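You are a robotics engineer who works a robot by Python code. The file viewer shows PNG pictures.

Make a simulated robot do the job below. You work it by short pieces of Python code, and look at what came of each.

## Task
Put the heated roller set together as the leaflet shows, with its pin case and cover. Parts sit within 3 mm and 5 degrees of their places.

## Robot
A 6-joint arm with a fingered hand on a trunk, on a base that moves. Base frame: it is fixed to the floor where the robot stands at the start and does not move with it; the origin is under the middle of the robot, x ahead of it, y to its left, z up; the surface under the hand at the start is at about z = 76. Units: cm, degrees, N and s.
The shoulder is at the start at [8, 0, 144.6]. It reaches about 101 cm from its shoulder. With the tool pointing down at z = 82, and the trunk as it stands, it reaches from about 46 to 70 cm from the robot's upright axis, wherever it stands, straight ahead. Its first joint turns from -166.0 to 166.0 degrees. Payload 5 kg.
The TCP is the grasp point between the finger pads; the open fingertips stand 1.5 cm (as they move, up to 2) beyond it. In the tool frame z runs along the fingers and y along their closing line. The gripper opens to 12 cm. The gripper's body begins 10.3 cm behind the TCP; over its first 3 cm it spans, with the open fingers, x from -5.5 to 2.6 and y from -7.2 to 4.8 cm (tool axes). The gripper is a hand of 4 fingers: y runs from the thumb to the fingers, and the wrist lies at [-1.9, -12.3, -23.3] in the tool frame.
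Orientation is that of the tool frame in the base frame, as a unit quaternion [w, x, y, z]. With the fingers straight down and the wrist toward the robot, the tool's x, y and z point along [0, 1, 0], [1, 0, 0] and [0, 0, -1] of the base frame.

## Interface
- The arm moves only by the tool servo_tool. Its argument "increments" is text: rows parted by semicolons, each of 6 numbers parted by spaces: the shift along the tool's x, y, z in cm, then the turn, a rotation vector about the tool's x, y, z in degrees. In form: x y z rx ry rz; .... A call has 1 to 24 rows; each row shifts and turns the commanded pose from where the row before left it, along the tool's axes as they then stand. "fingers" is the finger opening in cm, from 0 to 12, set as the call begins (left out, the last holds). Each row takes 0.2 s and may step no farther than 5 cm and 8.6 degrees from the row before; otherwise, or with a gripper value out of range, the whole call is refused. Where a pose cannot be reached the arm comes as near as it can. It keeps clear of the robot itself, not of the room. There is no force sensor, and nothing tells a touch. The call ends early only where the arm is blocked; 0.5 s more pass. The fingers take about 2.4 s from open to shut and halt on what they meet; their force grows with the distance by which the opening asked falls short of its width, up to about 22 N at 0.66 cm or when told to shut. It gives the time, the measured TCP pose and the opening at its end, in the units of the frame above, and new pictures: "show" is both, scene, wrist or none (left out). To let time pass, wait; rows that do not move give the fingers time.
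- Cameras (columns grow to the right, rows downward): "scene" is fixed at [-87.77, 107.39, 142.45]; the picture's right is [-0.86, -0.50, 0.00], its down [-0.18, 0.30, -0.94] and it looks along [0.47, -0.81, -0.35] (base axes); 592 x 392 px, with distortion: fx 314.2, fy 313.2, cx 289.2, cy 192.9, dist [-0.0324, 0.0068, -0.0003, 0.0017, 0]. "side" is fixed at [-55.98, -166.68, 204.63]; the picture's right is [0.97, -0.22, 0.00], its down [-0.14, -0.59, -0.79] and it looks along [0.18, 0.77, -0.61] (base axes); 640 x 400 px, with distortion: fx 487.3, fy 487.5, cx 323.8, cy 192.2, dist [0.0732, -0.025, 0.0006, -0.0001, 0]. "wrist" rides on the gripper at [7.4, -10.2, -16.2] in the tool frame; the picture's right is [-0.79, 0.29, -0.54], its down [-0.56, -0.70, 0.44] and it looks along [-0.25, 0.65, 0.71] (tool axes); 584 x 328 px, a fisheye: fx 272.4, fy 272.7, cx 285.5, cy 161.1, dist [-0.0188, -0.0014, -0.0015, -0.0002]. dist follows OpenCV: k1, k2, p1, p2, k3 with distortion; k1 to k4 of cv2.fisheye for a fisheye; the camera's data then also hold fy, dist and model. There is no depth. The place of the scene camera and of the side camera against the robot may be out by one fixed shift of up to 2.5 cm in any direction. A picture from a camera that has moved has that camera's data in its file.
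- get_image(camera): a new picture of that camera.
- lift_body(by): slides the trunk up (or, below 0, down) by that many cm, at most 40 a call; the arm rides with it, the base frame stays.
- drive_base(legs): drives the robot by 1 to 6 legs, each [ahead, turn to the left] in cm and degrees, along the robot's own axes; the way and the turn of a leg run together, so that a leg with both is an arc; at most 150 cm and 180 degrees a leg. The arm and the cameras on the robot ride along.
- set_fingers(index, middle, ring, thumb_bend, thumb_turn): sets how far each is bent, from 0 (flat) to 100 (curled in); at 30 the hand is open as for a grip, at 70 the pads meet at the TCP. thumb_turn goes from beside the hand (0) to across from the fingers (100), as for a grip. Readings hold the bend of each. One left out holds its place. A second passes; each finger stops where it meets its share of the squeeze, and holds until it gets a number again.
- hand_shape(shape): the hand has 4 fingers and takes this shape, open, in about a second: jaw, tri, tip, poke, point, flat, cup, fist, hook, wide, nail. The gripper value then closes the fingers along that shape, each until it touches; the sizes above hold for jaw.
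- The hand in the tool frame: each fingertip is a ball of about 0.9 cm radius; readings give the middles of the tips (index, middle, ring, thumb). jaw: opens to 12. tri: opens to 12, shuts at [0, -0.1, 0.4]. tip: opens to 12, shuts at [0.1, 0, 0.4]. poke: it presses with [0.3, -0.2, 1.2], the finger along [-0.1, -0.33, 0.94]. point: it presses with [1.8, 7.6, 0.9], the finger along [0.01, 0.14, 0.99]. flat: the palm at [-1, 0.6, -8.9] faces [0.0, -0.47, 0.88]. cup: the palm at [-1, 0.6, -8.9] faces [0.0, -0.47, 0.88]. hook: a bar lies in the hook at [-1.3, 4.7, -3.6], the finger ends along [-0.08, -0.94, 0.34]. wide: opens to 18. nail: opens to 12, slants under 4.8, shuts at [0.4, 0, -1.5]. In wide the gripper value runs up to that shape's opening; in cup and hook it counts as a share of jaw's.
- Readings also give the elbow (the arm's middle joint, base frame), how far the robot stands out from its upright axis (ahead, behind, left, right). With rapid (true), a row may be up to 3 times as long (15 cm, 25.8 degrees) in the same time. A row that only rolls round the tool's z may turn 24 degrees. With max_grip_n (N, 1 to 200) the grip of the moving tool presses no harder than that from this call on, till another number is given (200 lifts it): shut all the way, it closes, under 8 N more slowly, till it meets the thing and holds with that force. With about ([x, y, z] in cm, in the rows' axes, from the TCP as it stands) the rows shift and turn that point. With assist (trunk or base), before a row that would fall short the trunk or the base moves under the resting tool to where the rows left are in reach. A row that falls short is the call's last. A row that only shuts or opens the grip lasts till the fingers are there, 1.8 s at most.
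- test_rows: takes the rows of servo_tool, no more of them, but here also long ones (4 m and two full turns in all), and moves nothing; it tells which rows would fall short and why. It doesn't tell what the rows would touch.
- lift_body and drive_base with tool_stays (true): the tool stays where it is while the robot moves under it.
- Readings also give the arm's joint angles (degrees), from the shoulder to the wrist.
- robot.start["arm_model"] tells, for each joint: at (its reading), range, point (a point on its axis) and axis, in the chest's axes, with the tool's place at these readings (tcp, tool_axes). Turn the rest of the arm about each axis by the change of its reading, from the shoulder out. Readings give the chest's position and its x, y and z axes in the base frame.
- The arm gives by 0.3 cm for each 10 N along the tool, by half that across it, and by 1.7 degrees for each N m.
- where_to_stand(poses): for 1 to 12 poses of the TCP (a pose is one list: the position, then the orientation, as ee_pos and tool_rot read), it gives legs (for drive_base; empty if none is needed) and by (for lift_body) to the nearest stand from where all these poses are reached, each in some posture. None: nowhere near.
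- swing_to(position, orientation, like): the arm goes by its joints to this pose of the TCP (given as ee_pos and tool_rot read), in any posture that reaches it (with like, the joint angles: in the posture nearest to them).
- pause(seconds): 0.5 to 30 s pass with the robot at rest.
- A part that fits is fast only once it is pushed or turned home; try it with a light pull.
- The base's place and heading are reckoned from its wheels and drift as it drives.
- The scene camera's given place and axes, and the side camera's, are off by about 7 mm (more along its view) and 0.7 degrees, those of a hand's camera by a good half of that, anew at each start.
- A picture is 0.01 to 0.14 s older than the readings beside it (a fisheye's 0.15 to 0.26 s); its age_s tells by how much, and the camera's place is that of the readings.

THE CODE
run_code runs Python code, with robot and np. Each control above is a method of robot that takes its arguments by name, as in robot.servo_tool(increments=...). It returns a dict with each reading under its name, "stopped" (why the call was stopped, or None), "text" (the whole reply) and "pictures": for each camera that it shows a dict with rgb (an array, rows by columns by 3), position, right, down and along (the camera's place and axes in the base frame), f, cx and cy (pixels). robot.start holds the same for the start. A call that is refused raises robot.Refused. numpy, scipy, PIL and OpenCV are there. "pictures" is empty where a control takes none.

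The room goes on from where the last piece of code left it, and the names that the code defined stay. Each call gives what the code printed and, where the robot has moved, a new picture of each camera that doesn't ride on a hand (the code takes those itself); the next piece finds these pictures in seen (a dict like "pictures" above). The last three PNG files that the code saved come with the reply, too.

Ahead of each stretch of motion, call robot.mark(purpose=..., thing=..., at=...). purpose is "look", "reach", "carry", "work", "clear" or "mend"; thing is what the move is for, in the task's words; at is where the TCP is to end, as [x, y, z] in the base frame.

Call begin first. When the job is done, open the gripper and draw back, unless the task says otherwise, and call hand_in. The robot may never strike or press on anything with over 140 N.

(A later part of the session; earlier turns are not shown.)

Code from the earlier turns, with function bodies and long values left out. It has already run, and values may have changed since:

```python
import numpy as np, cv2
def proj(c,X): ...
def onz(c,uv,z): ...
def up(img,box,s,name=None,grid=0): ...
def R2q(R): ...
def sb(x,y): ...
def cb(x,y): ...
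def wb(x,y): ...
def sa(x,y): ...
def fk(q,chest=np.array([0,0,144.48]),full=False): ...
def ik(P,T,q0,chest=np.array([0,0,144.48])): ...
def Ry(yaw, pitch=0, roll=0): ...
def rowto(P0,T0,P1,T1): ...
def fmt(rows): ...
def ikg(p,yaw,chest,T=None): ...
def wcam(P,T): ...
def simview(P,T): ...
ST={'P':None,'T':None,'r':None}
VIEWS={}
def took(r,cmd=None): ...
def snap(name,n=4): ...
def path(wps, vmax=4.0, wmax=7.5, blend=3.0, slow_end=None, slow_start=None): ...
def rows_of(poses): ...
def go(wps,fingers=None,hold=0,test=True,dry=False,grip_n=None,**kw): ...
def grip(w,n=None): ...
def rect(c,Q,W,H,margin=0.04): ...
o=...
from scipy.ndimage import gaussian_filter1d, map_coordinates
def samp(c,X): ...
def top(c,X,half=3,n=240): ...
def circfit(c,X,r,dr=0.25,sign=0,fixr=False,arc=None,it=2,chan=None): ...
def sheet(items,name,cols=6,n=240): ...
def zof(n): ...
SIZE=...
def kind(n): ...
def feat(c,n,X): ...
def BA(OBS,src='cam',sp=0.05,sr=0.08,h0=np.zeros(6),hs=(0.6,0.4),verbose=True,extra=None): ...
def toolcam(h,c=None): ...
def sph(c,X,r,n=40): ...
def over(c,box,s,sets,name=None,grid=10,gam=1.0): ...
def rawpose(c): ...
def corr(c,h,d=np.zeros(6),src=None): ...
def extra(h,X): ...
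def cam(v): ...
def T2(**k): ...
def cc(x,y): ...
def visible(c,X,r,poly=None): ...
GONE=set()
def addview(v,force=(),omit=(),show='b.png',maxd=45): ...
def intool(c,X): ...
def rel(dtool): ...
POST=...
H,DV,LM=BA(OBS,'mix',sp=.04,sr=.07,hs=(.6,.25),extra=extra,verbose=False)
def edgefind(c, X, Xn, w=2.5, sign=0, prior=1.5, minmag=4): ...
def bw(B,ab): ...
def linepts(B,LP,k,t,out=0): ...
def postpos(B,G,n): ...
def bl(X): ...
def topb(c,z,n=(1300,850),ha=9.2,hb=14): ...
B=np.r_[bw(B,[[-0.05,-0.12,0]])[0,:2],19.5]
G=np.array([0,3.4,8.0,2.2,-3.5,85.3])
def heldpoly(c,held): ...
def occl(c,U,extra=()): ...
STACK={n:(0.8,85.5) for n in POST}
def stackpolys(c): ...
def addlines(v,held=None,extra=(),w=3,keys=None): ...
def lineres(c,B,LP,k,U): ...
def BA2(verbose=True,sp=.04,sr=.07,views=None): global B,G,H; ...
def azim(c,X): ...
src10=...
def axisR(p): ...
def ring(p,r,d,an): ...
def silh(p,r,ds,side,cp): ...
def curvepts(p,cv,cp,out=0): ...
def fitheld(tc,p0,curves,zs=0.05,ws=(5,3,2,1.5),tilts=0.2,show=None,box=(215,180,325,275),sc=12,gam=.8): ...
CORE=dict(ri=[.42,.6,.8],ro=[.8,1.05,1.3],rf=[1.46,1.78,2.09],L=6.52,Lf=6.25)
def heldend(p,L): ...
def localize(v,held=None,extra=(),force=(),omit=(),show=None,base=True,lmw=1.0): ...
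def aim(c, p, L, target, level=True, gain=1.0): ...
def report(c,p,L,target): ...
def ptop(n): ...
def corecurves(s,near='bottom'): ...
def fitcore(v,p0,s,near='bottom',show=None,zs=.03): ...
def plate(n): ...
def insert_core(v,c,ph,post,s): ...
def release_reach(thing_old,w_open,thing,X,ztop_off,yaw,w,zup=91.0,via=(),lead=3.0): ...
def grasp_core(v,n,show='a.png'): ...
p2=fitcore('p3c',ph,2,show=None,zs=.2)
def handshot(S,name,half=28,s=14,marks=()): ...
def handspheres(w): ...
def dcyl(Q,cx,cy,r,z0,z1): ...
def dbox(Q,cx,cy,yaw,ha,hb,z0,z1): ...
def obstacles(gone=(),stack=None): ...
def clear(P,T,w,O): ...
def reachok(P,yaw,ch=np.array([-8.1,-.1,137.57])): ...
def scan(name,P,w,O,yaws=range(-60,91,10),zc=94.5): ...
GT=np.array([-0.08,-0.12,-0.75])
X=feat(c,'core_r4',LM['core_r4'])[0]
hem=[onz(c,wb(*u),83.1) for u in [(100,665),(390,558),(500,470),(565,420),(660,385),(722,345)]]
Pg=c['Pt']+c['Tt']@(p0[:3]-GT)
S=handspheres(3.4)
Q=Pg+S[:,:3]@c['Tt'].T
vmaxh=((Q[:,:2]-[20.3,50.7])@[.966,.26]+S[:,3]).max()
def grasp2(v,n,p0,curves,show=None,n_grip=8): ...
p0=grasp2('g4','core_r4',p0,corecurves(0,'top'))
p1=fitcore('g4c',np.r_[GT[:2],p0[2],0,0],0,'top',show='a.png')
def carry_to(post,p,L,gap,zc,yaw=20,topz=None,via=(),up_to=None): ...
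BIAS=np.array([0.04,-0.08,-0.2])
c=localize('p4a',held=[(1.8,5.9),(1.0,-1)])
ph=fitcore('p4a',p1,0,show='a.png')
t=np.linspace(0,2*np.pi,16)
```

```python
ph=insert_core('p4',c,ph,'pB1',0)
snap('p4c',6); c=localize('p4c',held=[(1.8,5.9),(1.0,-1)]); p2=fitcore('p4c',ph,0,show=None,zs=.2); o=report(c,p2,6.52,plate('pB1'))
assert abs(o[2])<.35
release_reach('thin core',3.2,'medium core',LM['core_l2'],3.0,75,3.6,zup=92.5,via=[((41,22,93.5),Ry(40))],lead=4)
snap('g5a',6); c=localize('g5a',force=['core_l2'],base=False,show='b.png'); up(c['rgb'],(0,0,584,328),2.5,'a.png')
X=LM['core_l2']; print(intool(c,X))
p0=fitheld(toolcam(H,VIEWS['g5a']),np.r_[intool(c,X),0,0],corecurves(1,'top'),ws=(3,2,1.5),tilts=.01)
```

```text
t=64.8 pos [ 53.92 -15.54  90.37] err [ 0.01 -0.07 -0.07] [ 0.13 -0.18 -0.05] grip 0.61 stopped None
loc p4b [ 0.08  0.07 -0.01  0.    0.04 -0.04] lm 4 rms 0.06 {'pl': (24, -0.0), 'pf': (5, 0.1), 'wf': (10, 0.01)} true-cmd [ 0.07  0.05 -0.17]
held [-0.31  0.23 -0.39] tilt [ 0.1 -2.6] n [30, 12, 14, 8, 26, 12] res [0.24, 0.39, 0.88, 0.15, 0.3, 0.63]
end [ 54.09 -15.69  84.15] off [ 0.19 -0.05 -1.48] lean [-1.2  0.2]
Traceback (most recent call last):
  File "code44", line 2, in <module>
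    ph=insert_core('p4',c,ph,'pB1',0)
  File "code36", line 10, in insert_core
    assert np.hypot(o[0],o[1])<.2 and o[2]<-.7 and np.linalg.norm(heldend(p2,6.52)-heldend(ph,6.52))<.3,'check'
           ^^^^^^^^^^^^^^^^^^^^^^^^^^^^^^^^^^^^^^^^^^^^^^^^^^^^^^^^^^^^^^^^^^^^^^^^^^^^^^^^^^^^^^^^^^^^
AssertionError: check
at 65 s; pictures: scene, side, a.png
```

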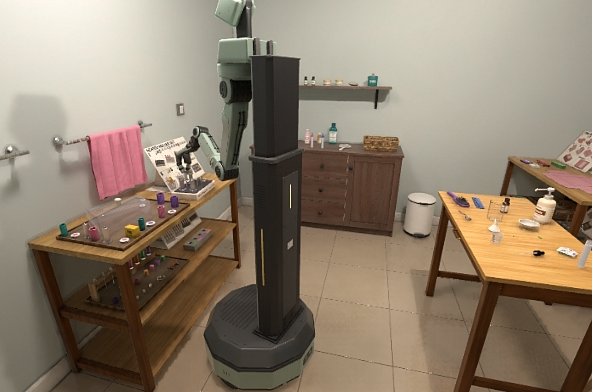

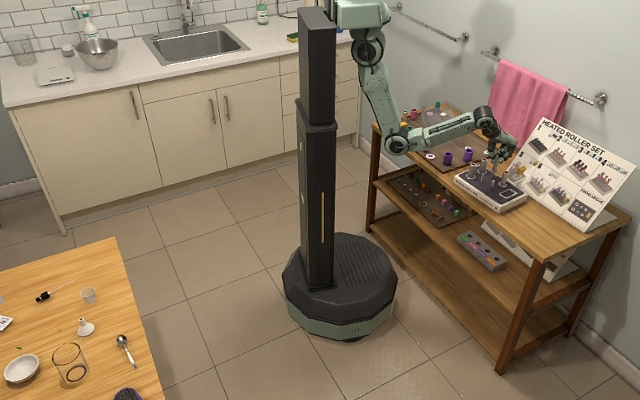

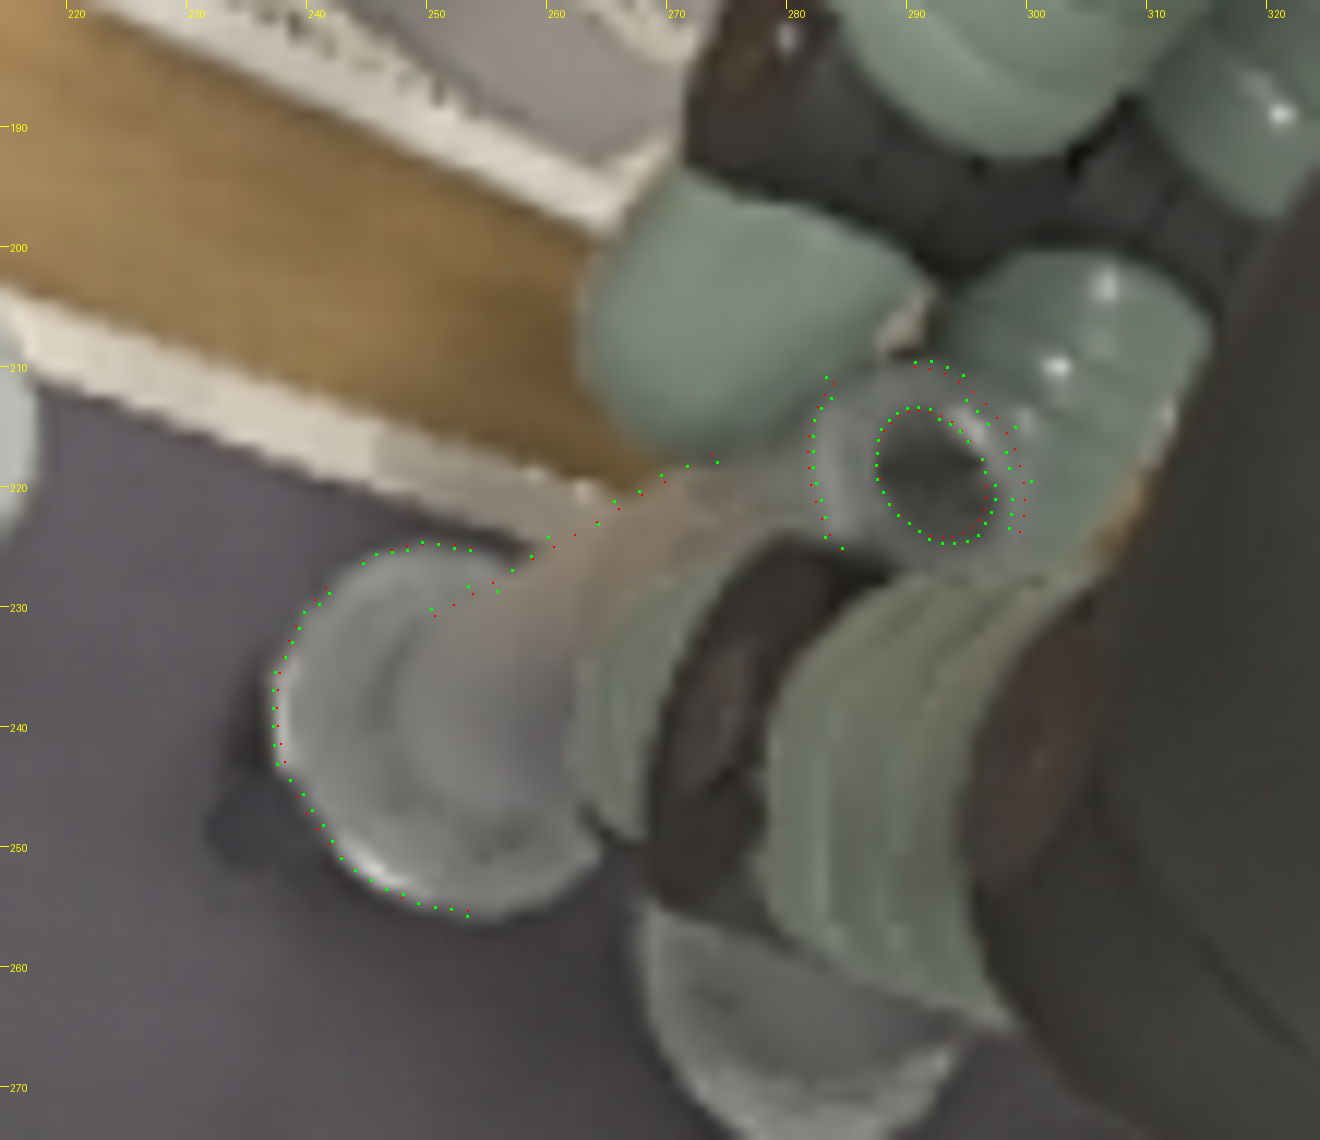

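```python
def pixshift(p,q,L):
    tc=toolcam(H); return np.linalg.norm(proj(tc,[heldend(p,0),heldend(p,L)])-proj(tc,[heldend(q,0),heldend(q,L)]),axis=1)
def seat_core(v,ph,post,s):
    c=cam(v+'b'); p2=fitcore(v+'b',ph,s,zs=.01,show='a.png'); o=report(c,p2,6.52,ptop(post)); d=pixshift(ph,p2,6.52); print('px',d.round(1))
    assert np.hypot(o[0],o[1])<.22 and o[2]<-.7 and d[0]<1.5 and d[1]<3,'check'
    go([aim(c,p2,6.52,plate(post)+[o[0]/2,o[1]/2,-.08],level=False)],vmax=1.2,slow_end=(.3,.4),hold=1)
    STACK[post]=(CORE['rf'][s],87.3)
    snap(v+'c',6); c=localize(v+'c',held=[(CORE['rf'][s]+.3,5.9),(CORE['ro'][s]+.2,-1)]); p3=fitcore(v+'c',p2,s,zs=.01); o=report(c,p3,6.52,plate(post)); d=pixshift(p2,p3,6.52); print('px',d.round(1))
    assert abs(o[2])<.35 and d[0]<3
def insert_core(v,c,ph,post,s):
    go([aim(c,ph,6.52,ptop(post)+[0,0,.35]),aim(c,ph,6.52,ptop(post)+[0,0,-1.1])],vmax=.55,blend=.1,hold=2)
    snap(v+'b',6); localize(v+'b',held=[(CORE['rf'][s]+.3,5.9),(CORE['ro'][s]+.2,-1)])
    seat_core(v,ph,post,s)
seat_core('p4',ph,'pB1',0)
release_reach('thin core',3.2,'medium core',LM['core_l2'],3.0,75,3.6,zup=92.5,via=[((41,22,93.5),Ry(40))],lead=4)
snap('g5a',6); c=localize('g5a',force=['core_l2'],base=False,show='b.png'); up(c['rgb'],(0,0,584,328),2.5,'a.png')
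X=LM['core_l2']; print(intool(c,X))
p0=fitheld(toolcam(H,VIEWS['g5a']),np.r_[intool(c,X),0,0],corecurves(1,'top'),ws=(3,2,1.5),tilts=.01)
```

```text
held [-0.12 -0.04 -0.82] tilt [-0.7 -1.6] n [30, 12, 14, 8, 26, 13] res [0.38, 0.46, 0.53, 0.39, 0.31, 0.64]
end [ 53.91 -15.61  84.57] off [ 0.01  0.04 -1.06] lean [-0.1 -0.5]
px [0.2 0.7]
t=66.3 pos [ 53.97 -15.52  86.38] err [ 0.07 -0.03  0.  ] [ 0.04 -0.1  -0.06] grip 0.67 stopped None
loc p4c [ 0.11 -0.   -0.02 -0.03  0.01  0.06] lm 3 rms 0.04 {'pl': (24, -0.01), 'pf': (6, -0.04), 'wf': (9, 0.08)} true-cmd [ 0.02 -0.    0.03]
held [-0.13 -0.01 -0.82] tilt [-0.9 -0.9] n [30, 12, 14, 8, 26, 14] res [0.33, 0.36, 0.23, 0.51, 0.12, 0.48]
end [ 53.98 -15.71  80.71] off [ 0.08 -0.07  0.12] lean [ 0.6 -0.7]
px [0.3 1.1]
t=67.8 pos [ 54.03 -15.52  86.14] err [ 0.13 -0.03 -0.24] [ 0.2   0.07 -0.05] grip 3.12 stopped None
  tips [[1.05, 2.5, 0.49], [-1.15, 2.6, 0.49], [-3.28, -0.82, -6.51], [-0.07, -2.72, 0.45]] [59.0, 59.0, 96.0, 60.0, 100.0]
t=72.9 pos [37.14 45.03 86.54] err [-0.09 -0.1  -0.1 ] [0.26 0.2  0.18] grip 3.42 stopped None
loc g5a [ 0.01 -0.06 -0.01  0.07  0.01  0.01] lm 1 rms 0.01 {} true-cmd [ 0.03 -0.02 -0.11]
[-0.03559922 -0.07144598  3.09428539]
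held [ 0.1  -0.23  2.75] tilt [-0.8  0.1] n [30, 12, 14, 8, 26, 14] res [0.41, 0.17, 0.26, 0.1, 0.16, 0.18]
at 73 s; pictures: scene, side, b.png, a.png
```

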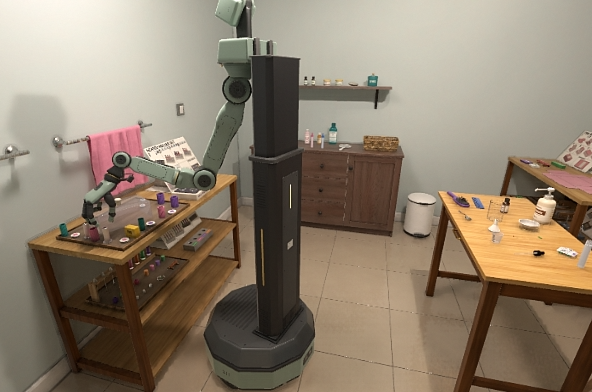

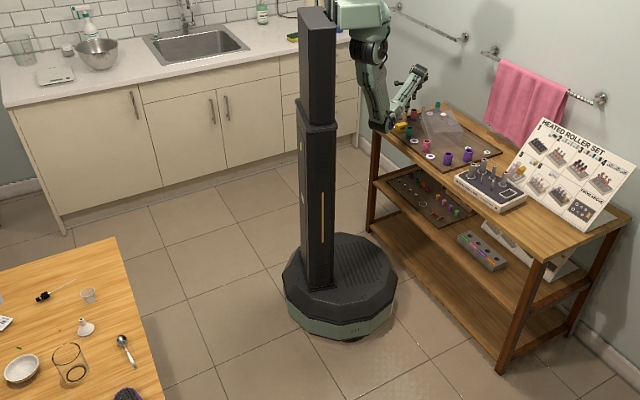

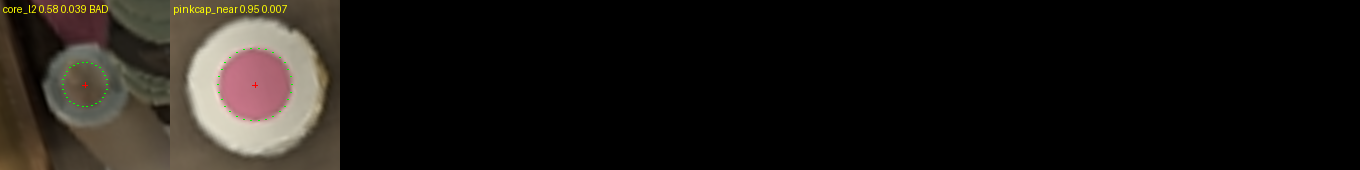

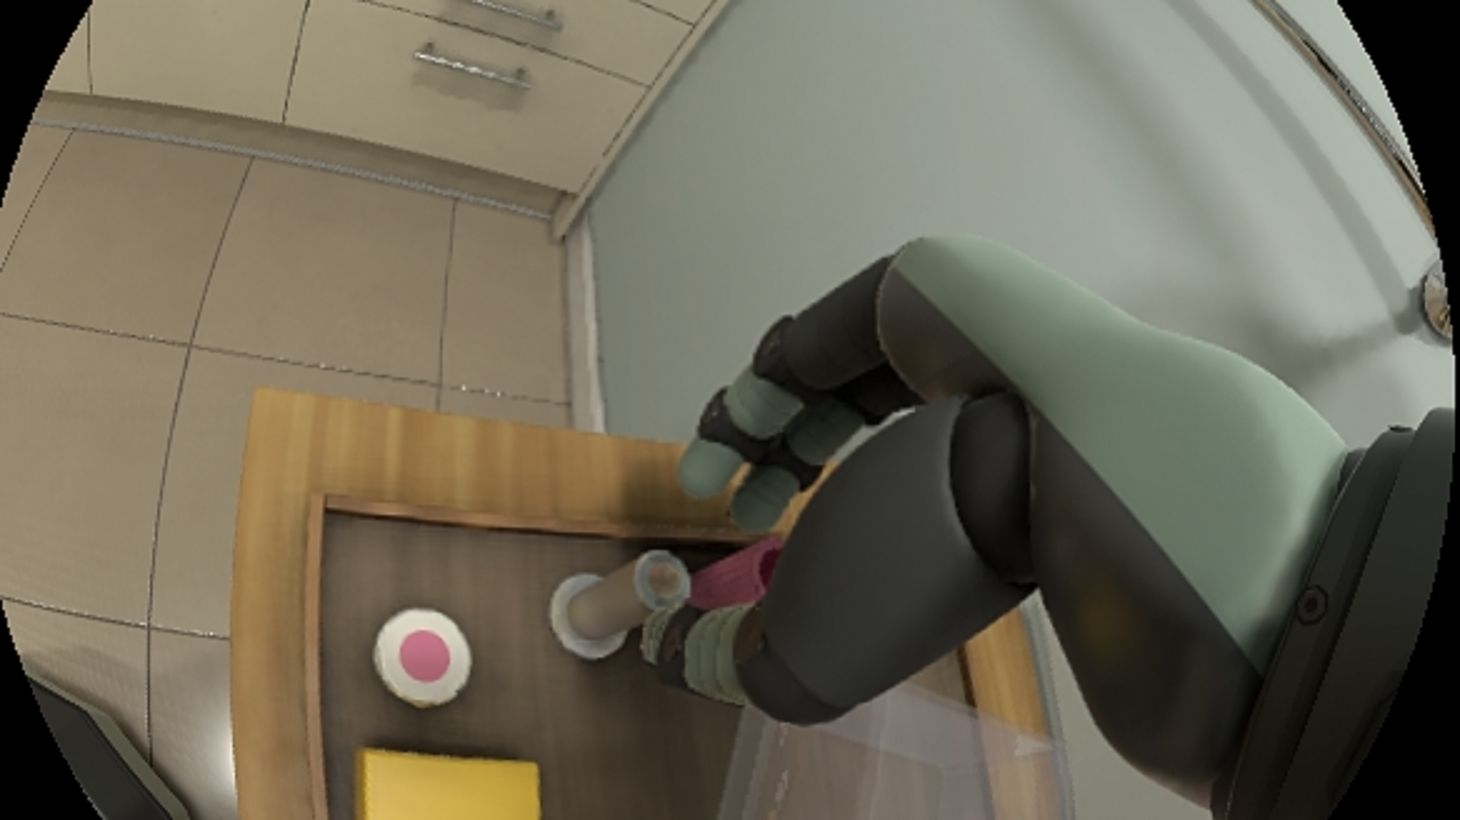

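```python
s_=src10.replace("r.append((((proj(tc,curvepts(x,cv,cp))-U)*N).sum(1)*np.clip(b/10,0,1)*cv.get('w',1))[ok]/0.4)","r.append(rob((((proj(tc,curvepts(x,cv,cp))-U)*N).sum(1)*np.clip(b/10,0,1)*cv.get('w',1))[ok]/0.4))").replace("least_squares(f,p,loss='cauchy',f_scale=1.0)","least_squares(f,p)")
def rob(r): return np.sign(r)*np.sqrt(np.log1p(r*r))
exec(s_[s_.index('def fitheld'):s_.index('CORE=dict')])
p0=fitheld(toolcam(H,VIEWS['g5a']),np.r_[intool(c,X),0,0],corecurves(1,'top'),ws=(3,2,1.5),tilts=.005,zs=.02)
p0=grasp2('g5','core_l2',p0,corecurves(1,'top'))
p1=fitcore('g5c',np.r_[GT[:2],p0[2],0,0],1,'top')
robot.mark(purpose='carry',thing='medium core onto the front medium post',at=[49.3,-23.2,86.2])
carry_to('pA2',p1,6.52,1.1,95,yaw=-15,up_to=92,via=[((40,20,95),Ry(40))])
snap('p5a',6); c=localize('p5a',held=[(2.1,5.9),(1.3,-1)])
ph=fitcore('p5a',p1,1,show='a.png',zs=.06); report(c,ph,6.52,ptop('pA2'))
def overview(c,post,name='b.png'):
    t=np.linspace(0,2*np.pi,16); R_=np.c_[np.cos(t),np.sin(t),0*t]
    over(c,(20,100,380,328),4,[(postpos(B,G,n)+R_*[.38,.56,.75][SIZE[n]],'red') for n in POST]+[(plate(post)+R_*[.38,.56,.75][SIZE[post]],'lime')],name)
overview(c,'pA2')
```

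```text
held [-0.03 -0.07  3.09] tilt [-0.2 -0.3] n [30, 12, 14, 8, 26, 14] res [0.45, 0.21, 0.47, 0.1, 0.19, 0.18]
t=73.9 pos [37.12 45.22 82.55] err [-0.07  0.03 -0.25] [0.26 0.2  0.18] grip 3.42 stopped None
loc g5b [-0.   -0.05 -0.01  0.06 -0.    0.01] lm 1 rms 0.01 {} true-cmd [-0.01  0.09 -0.18]
held [-0.13 -0.26 -0.83] tilt [0.3 0. ] n [30, 12, 14, 8, 26, 14] res [0.47, 0.2, 0.28, 0.23, 0.29, 0.33]
t=75.2 pos [37.11 45.23 82.52] err [-0.08  0.04 -0.28] [0.26 0.2  0.18] grip 1.34 stopped None
  tips [[1.04, 1.08, 0.47], [-1.22, 1.52, 0.46], [-3.28, -0.82, -6.51], [-0.05, -1.89, 0.34]] [69.0, 66.0, 95.0, 64.0, 100.0]
held [-0.12 -0.27 -0.84] tilt [-0.  -0.4] n [30, 12, 14, 8, 26, 13] res [0.51, 0.21, 0.28, 0.16, 0.29, 0.3]
t=80.2 pos [ 49.49 -23.26  92.44] err [-0.14 -0.16 -0.17] [0.25 0.05 0.3 ] grip 1.1 stopped None
loc p5a [ 0.08  0.04  0.02 -0.03 -0.07  0.  ] lm 2 rms 0.12 {'pl': (24, 0.07), 'pn': (33, 0.04), 'pf': (11, 0.0), 'wl': (29, -0.08), 'wf': (18, 0.07)} true-cmd [-0.07 -0.17 -0.18]
held [ 0.   -0.24 -0.84] tilt [-0.9  0.5] n [28, 7, 13, 8, 26, 14] res [0.53, 0.48, 0.76, 0.26, 0.19, 0.17]
end [ 49.35 -23.27  86.74] off [ 0.02 -0.06  1.11] lean [ 0.1 -0.6]
at 80 s; pictures: scene, side, a.png, b.png
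```

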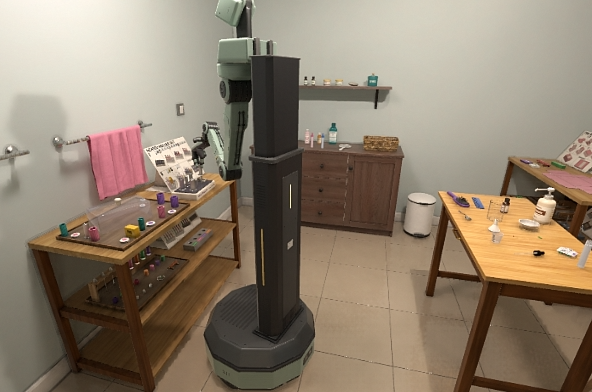

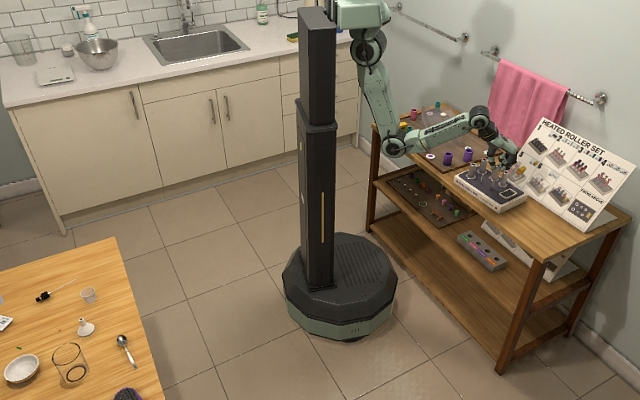

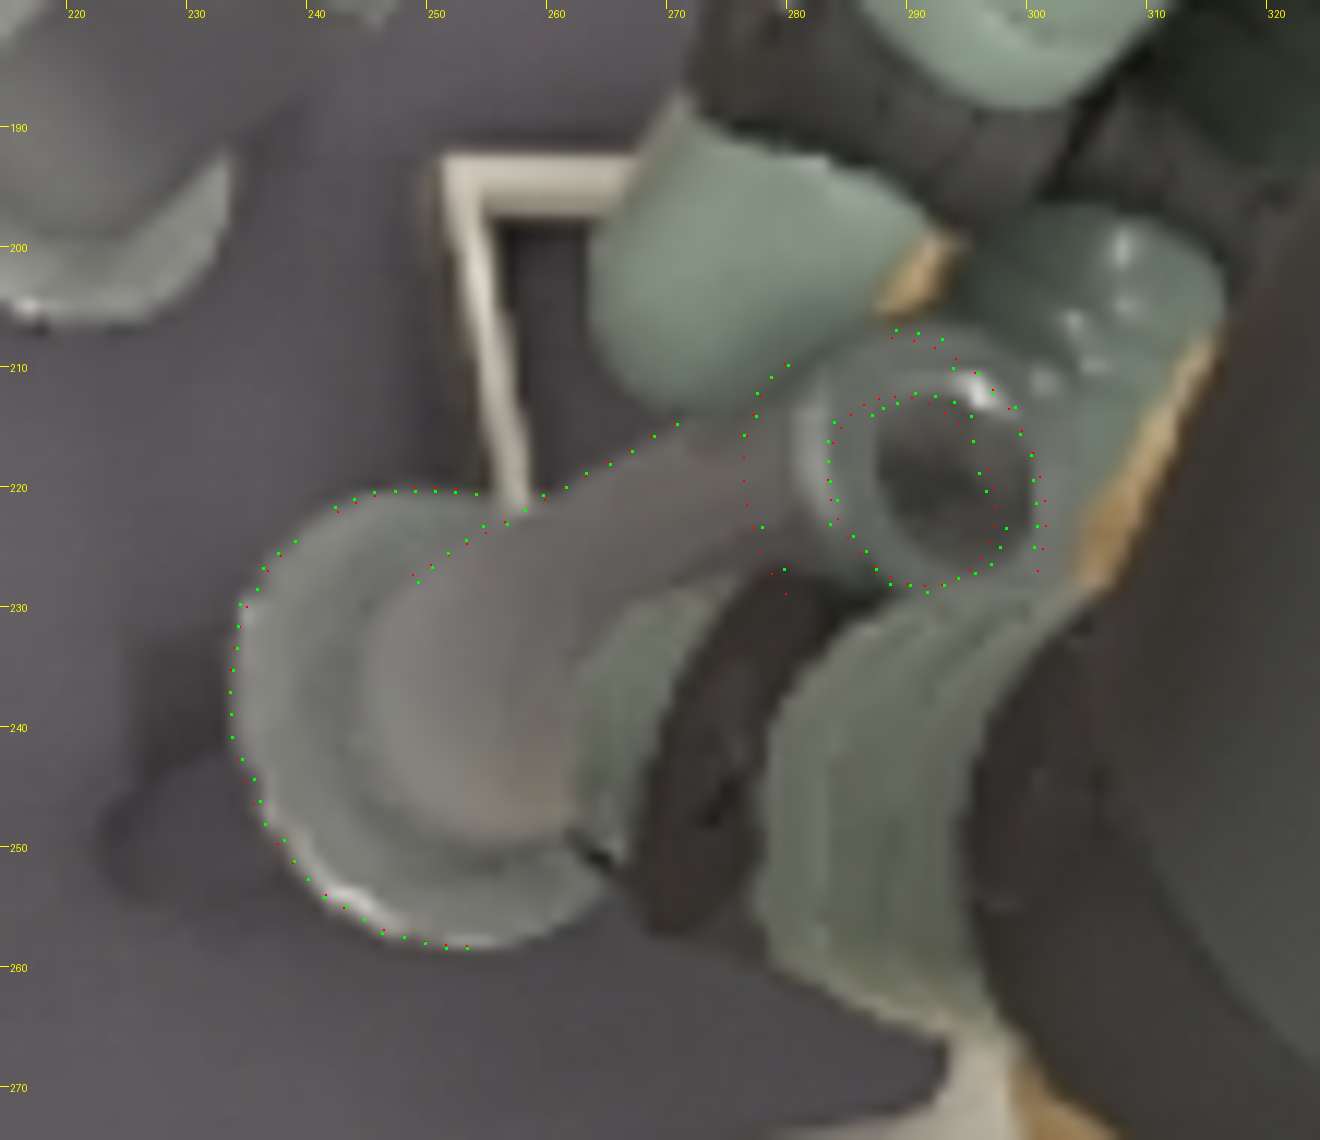

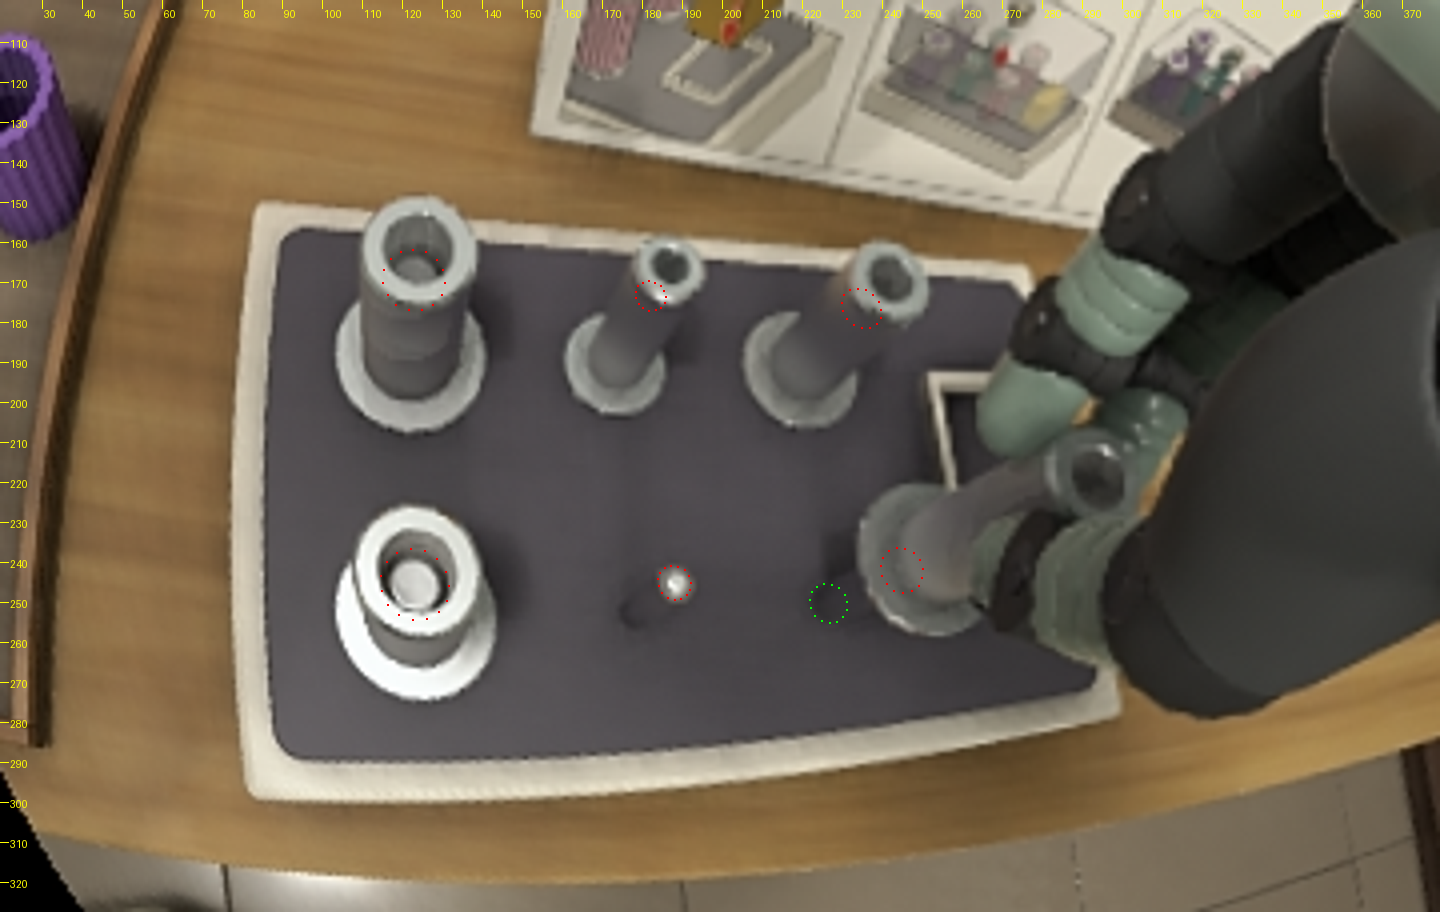

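```python
import io,contextlib
def escore(tc,p,curves,Gx,Gy,clip=10):
    sc=0
    for cv in curves:
        U=proj(tc,curvepts(p,cv,tc['position'])); Tg=np.gradient(U,axis=0); N=np.c_[Tg[:,1],-Tg[:,0]]; N/=np.linalg.norm(N,axis=1)[:,None]
        g=np.stack([map_coordinates(Gx[...,k],[U[:,1],U[:,0]],order=1)*N[:,0]+map_coordinates(Gy[...,k],[U[:,1],U[:,0]],order=1)*N[:,1] for k in range(3)],1)
        sc+=np.minimum(np.linalg.norm(g,axis=1)/1.732,clip).sum()*cv.get('w',1)
    return sc
def grads(v):
    I=cv2.GaussianBlur(VIEWS[v]['rgb'].astype(np.float32),(0,0),.6); return cv2.Sobel(I,cv2.CV_32F,1,0,ksize=3)/8,cv2.Sobel(I,cv2.CV_32F,0,1,ksize=3)/8
def fitcore(v,p0,s,near='bottom',show=None,zs=.03,rng=.4):
    tc=toolcam(H,VIEWS[v]); cv=corecurves(s,near); p=np.array(p0,float)
    with contextlib.redirect_stdout(io.StringIO()):
        q=fitheld(tc,p,cv[3:5],ws=(6,4,2.5),zs=.01)
    e=heldend(q,6.4); Gx,Gy=grads(v); best=[]
    for dx in np.arange(-rng,rng+.01,.05):
        for dy in np.arange(-rng,rng+.01,.05):
            t=p.copy(); t[:2]+=[dx,dy]; t[3:5]=(e[:2]-t[:2])/6.4
            best.append((escore(tc,t,[cv[0],cv[1],cv[2],cv[5]],Gx,Gy),t))
    p=max(best,key=lambda b:b[0])[1]
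    return fitheld(tc,p,cv,ws=(1.6,1.3),zs=zs,show=show)
ph=fitcore('p5a',p1,1,show='a.png',zs=.03); report(c,ph,6.52,ptop('pA2'))
```

```text
held [-0.25  0.01 -0.85] tilt [ 1.7 -1.9] n [30, 12, 13, 8, 26, 14] res [0.19, 0.39, 0.48, 0.18, 0.21, 0.42]
end [ 49.33 -23.23  86.76] off [ 0.   -0.01  1.13] lean [-1.5  2.5]
at 80 s; pictures: a.png
```

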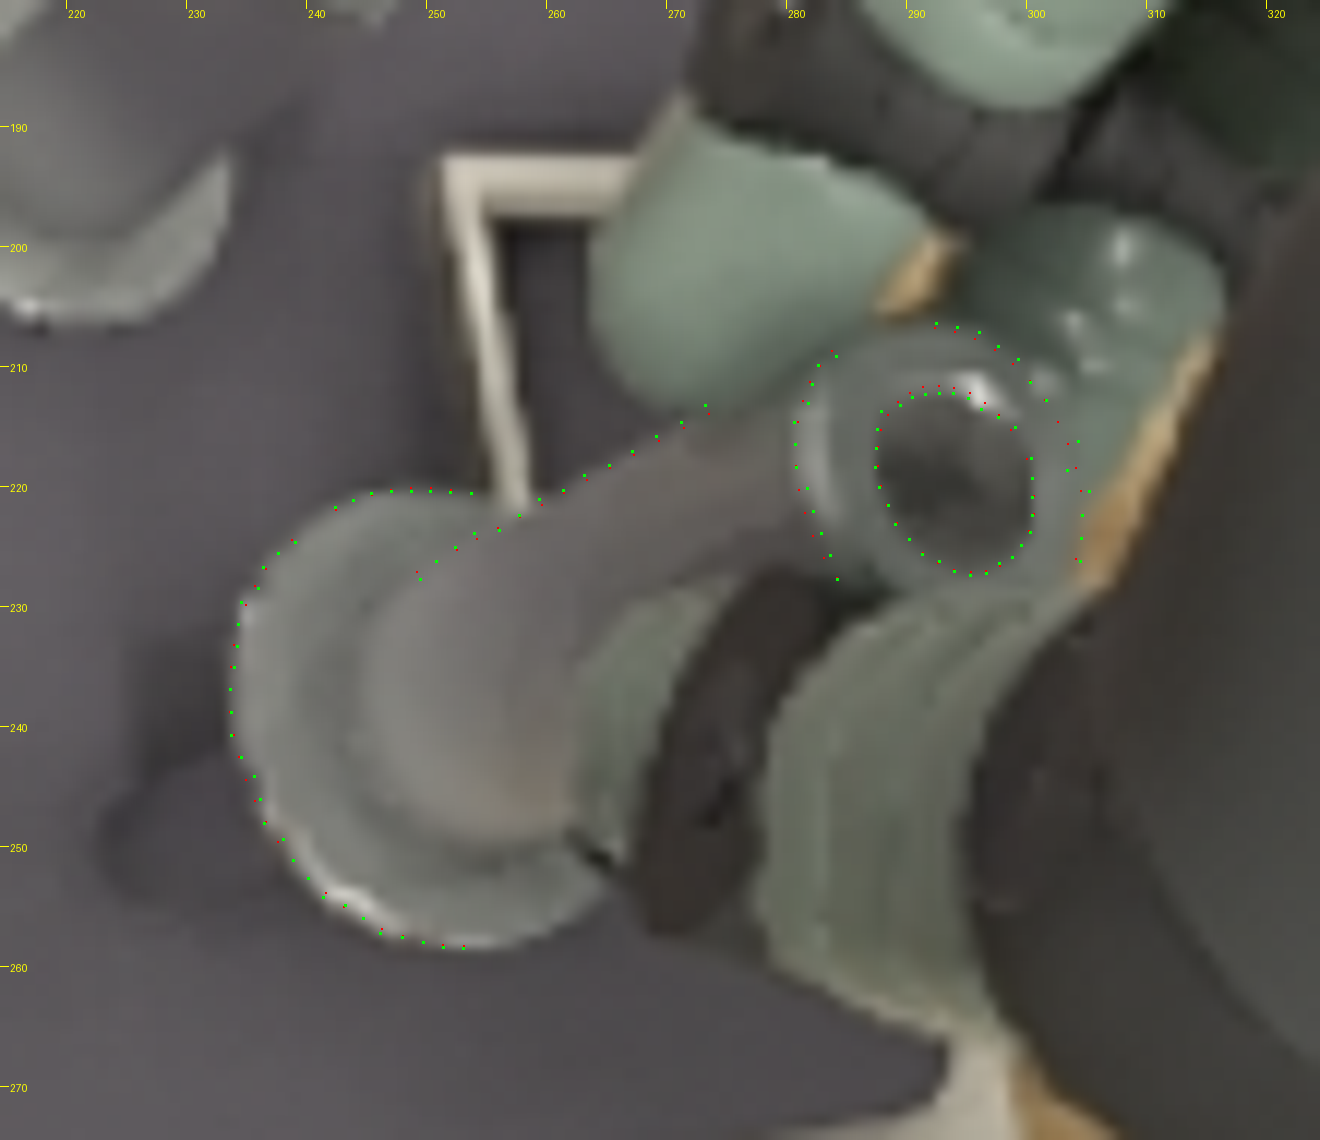

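```python
insert_core('p5',c,ph,'pA2',1)
COV=dict(c=[50.6,30.0],yaw=-9.3,ha=7.6,hb=12.55,z0=76.85,z1=85.6)
def boxedges(c,yaw,ha,hb,z0,z1,n=25):
    L=[]; t=np.linspace(-1,1,n); o=np.ones(n)
    for z in (z0,z1):
        for sg in(-1,1): L+=[np.c_[t*ha,o*sg*hb,o*z],np.c_[o*sg*ha,t*hb,o*z]]
    for sa_ in(-1,1):
        for sb_ in(-1,1): L.append(np.c_[o*sa_*ha,o*sb_*hb,(z0+z1)/2+t*(z1-z0)/2][::3])
    return bw([c[0],c[1],yaw],np.concatenate(L))
E=boxedges(**COV)
over(cam('vA'),(140,65,340,280),5.5,[(E,'red')],'a.png',gam=.8)
over(cam('g1a'),(55,0,285,230),5.5,[(E,'red')],'b.png',gam=.8)
over(cam('v2'),(205,150,345,328),6,[(E,'red')],'c.png',gam=.8)
```

```text
t=81.7 pos [ 49.4  -23.    90.32] err [-0.07 -0.17 -0.06] [0.21 0.03 0.37] grip 1.1 stopped None
loc p5b [ 0.06  0.02  0.01 -0.01 -0.04 -0.05] lm 1 rms 0.12 {'pl': (24, 0.1), 'pn': (31, 0.01), 'pf': (7, -0.04), 'wl': (29, -0.09), 'wf': (13, 0.0)} true-cmd [-0.05 -0.13 -0.16]
held [-0.25  0.01 -0.85] tilt [ 1.8 -2. ] n [30, 12, 13, 8, 26, 13] res [0.26, 0.39, 0.63, 0.19, 0.24, 0.53]
end [ 49.36 -23.16  84.56] off [ 0.03  0.05 -1.07] lean [0.  0.1]
px [0.1 0.1]
t=83.0 pos [ 49.45 -22.89  86.33] err [-0.01 -0.03  0.  ] [ 0.12 -0.04  0.37] grip 1.11 stopped None
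loc p5c [ 0.07 -0.02 -0.01 -0.02 -0.07 -0.01] lm 1 rms 0.18 {'pl': (24, 0.08), 'pn': (27, 0.04), 'pf': (5, 0.13), 'wl': (29, -0.14), 'wf': (10, -0.12)} true-cmd [-0.02 -0.09  0.05]
held [-0.3  -0.03 -0.85] tilt [ 1.1 -1.1] n [28, 12, 12, 8, 26, 14] res [0.27, 0.7, 0.59, 0.28, 0.21, 0.48]
end [ 49.4  -23.3   80.71] off [ 0.07 -0.08  0.12] lean [ 0.8 -0.9]
px [0.9 1.4]
at 83 s; pictures: scene, side, a.png, b.png, c.png
```

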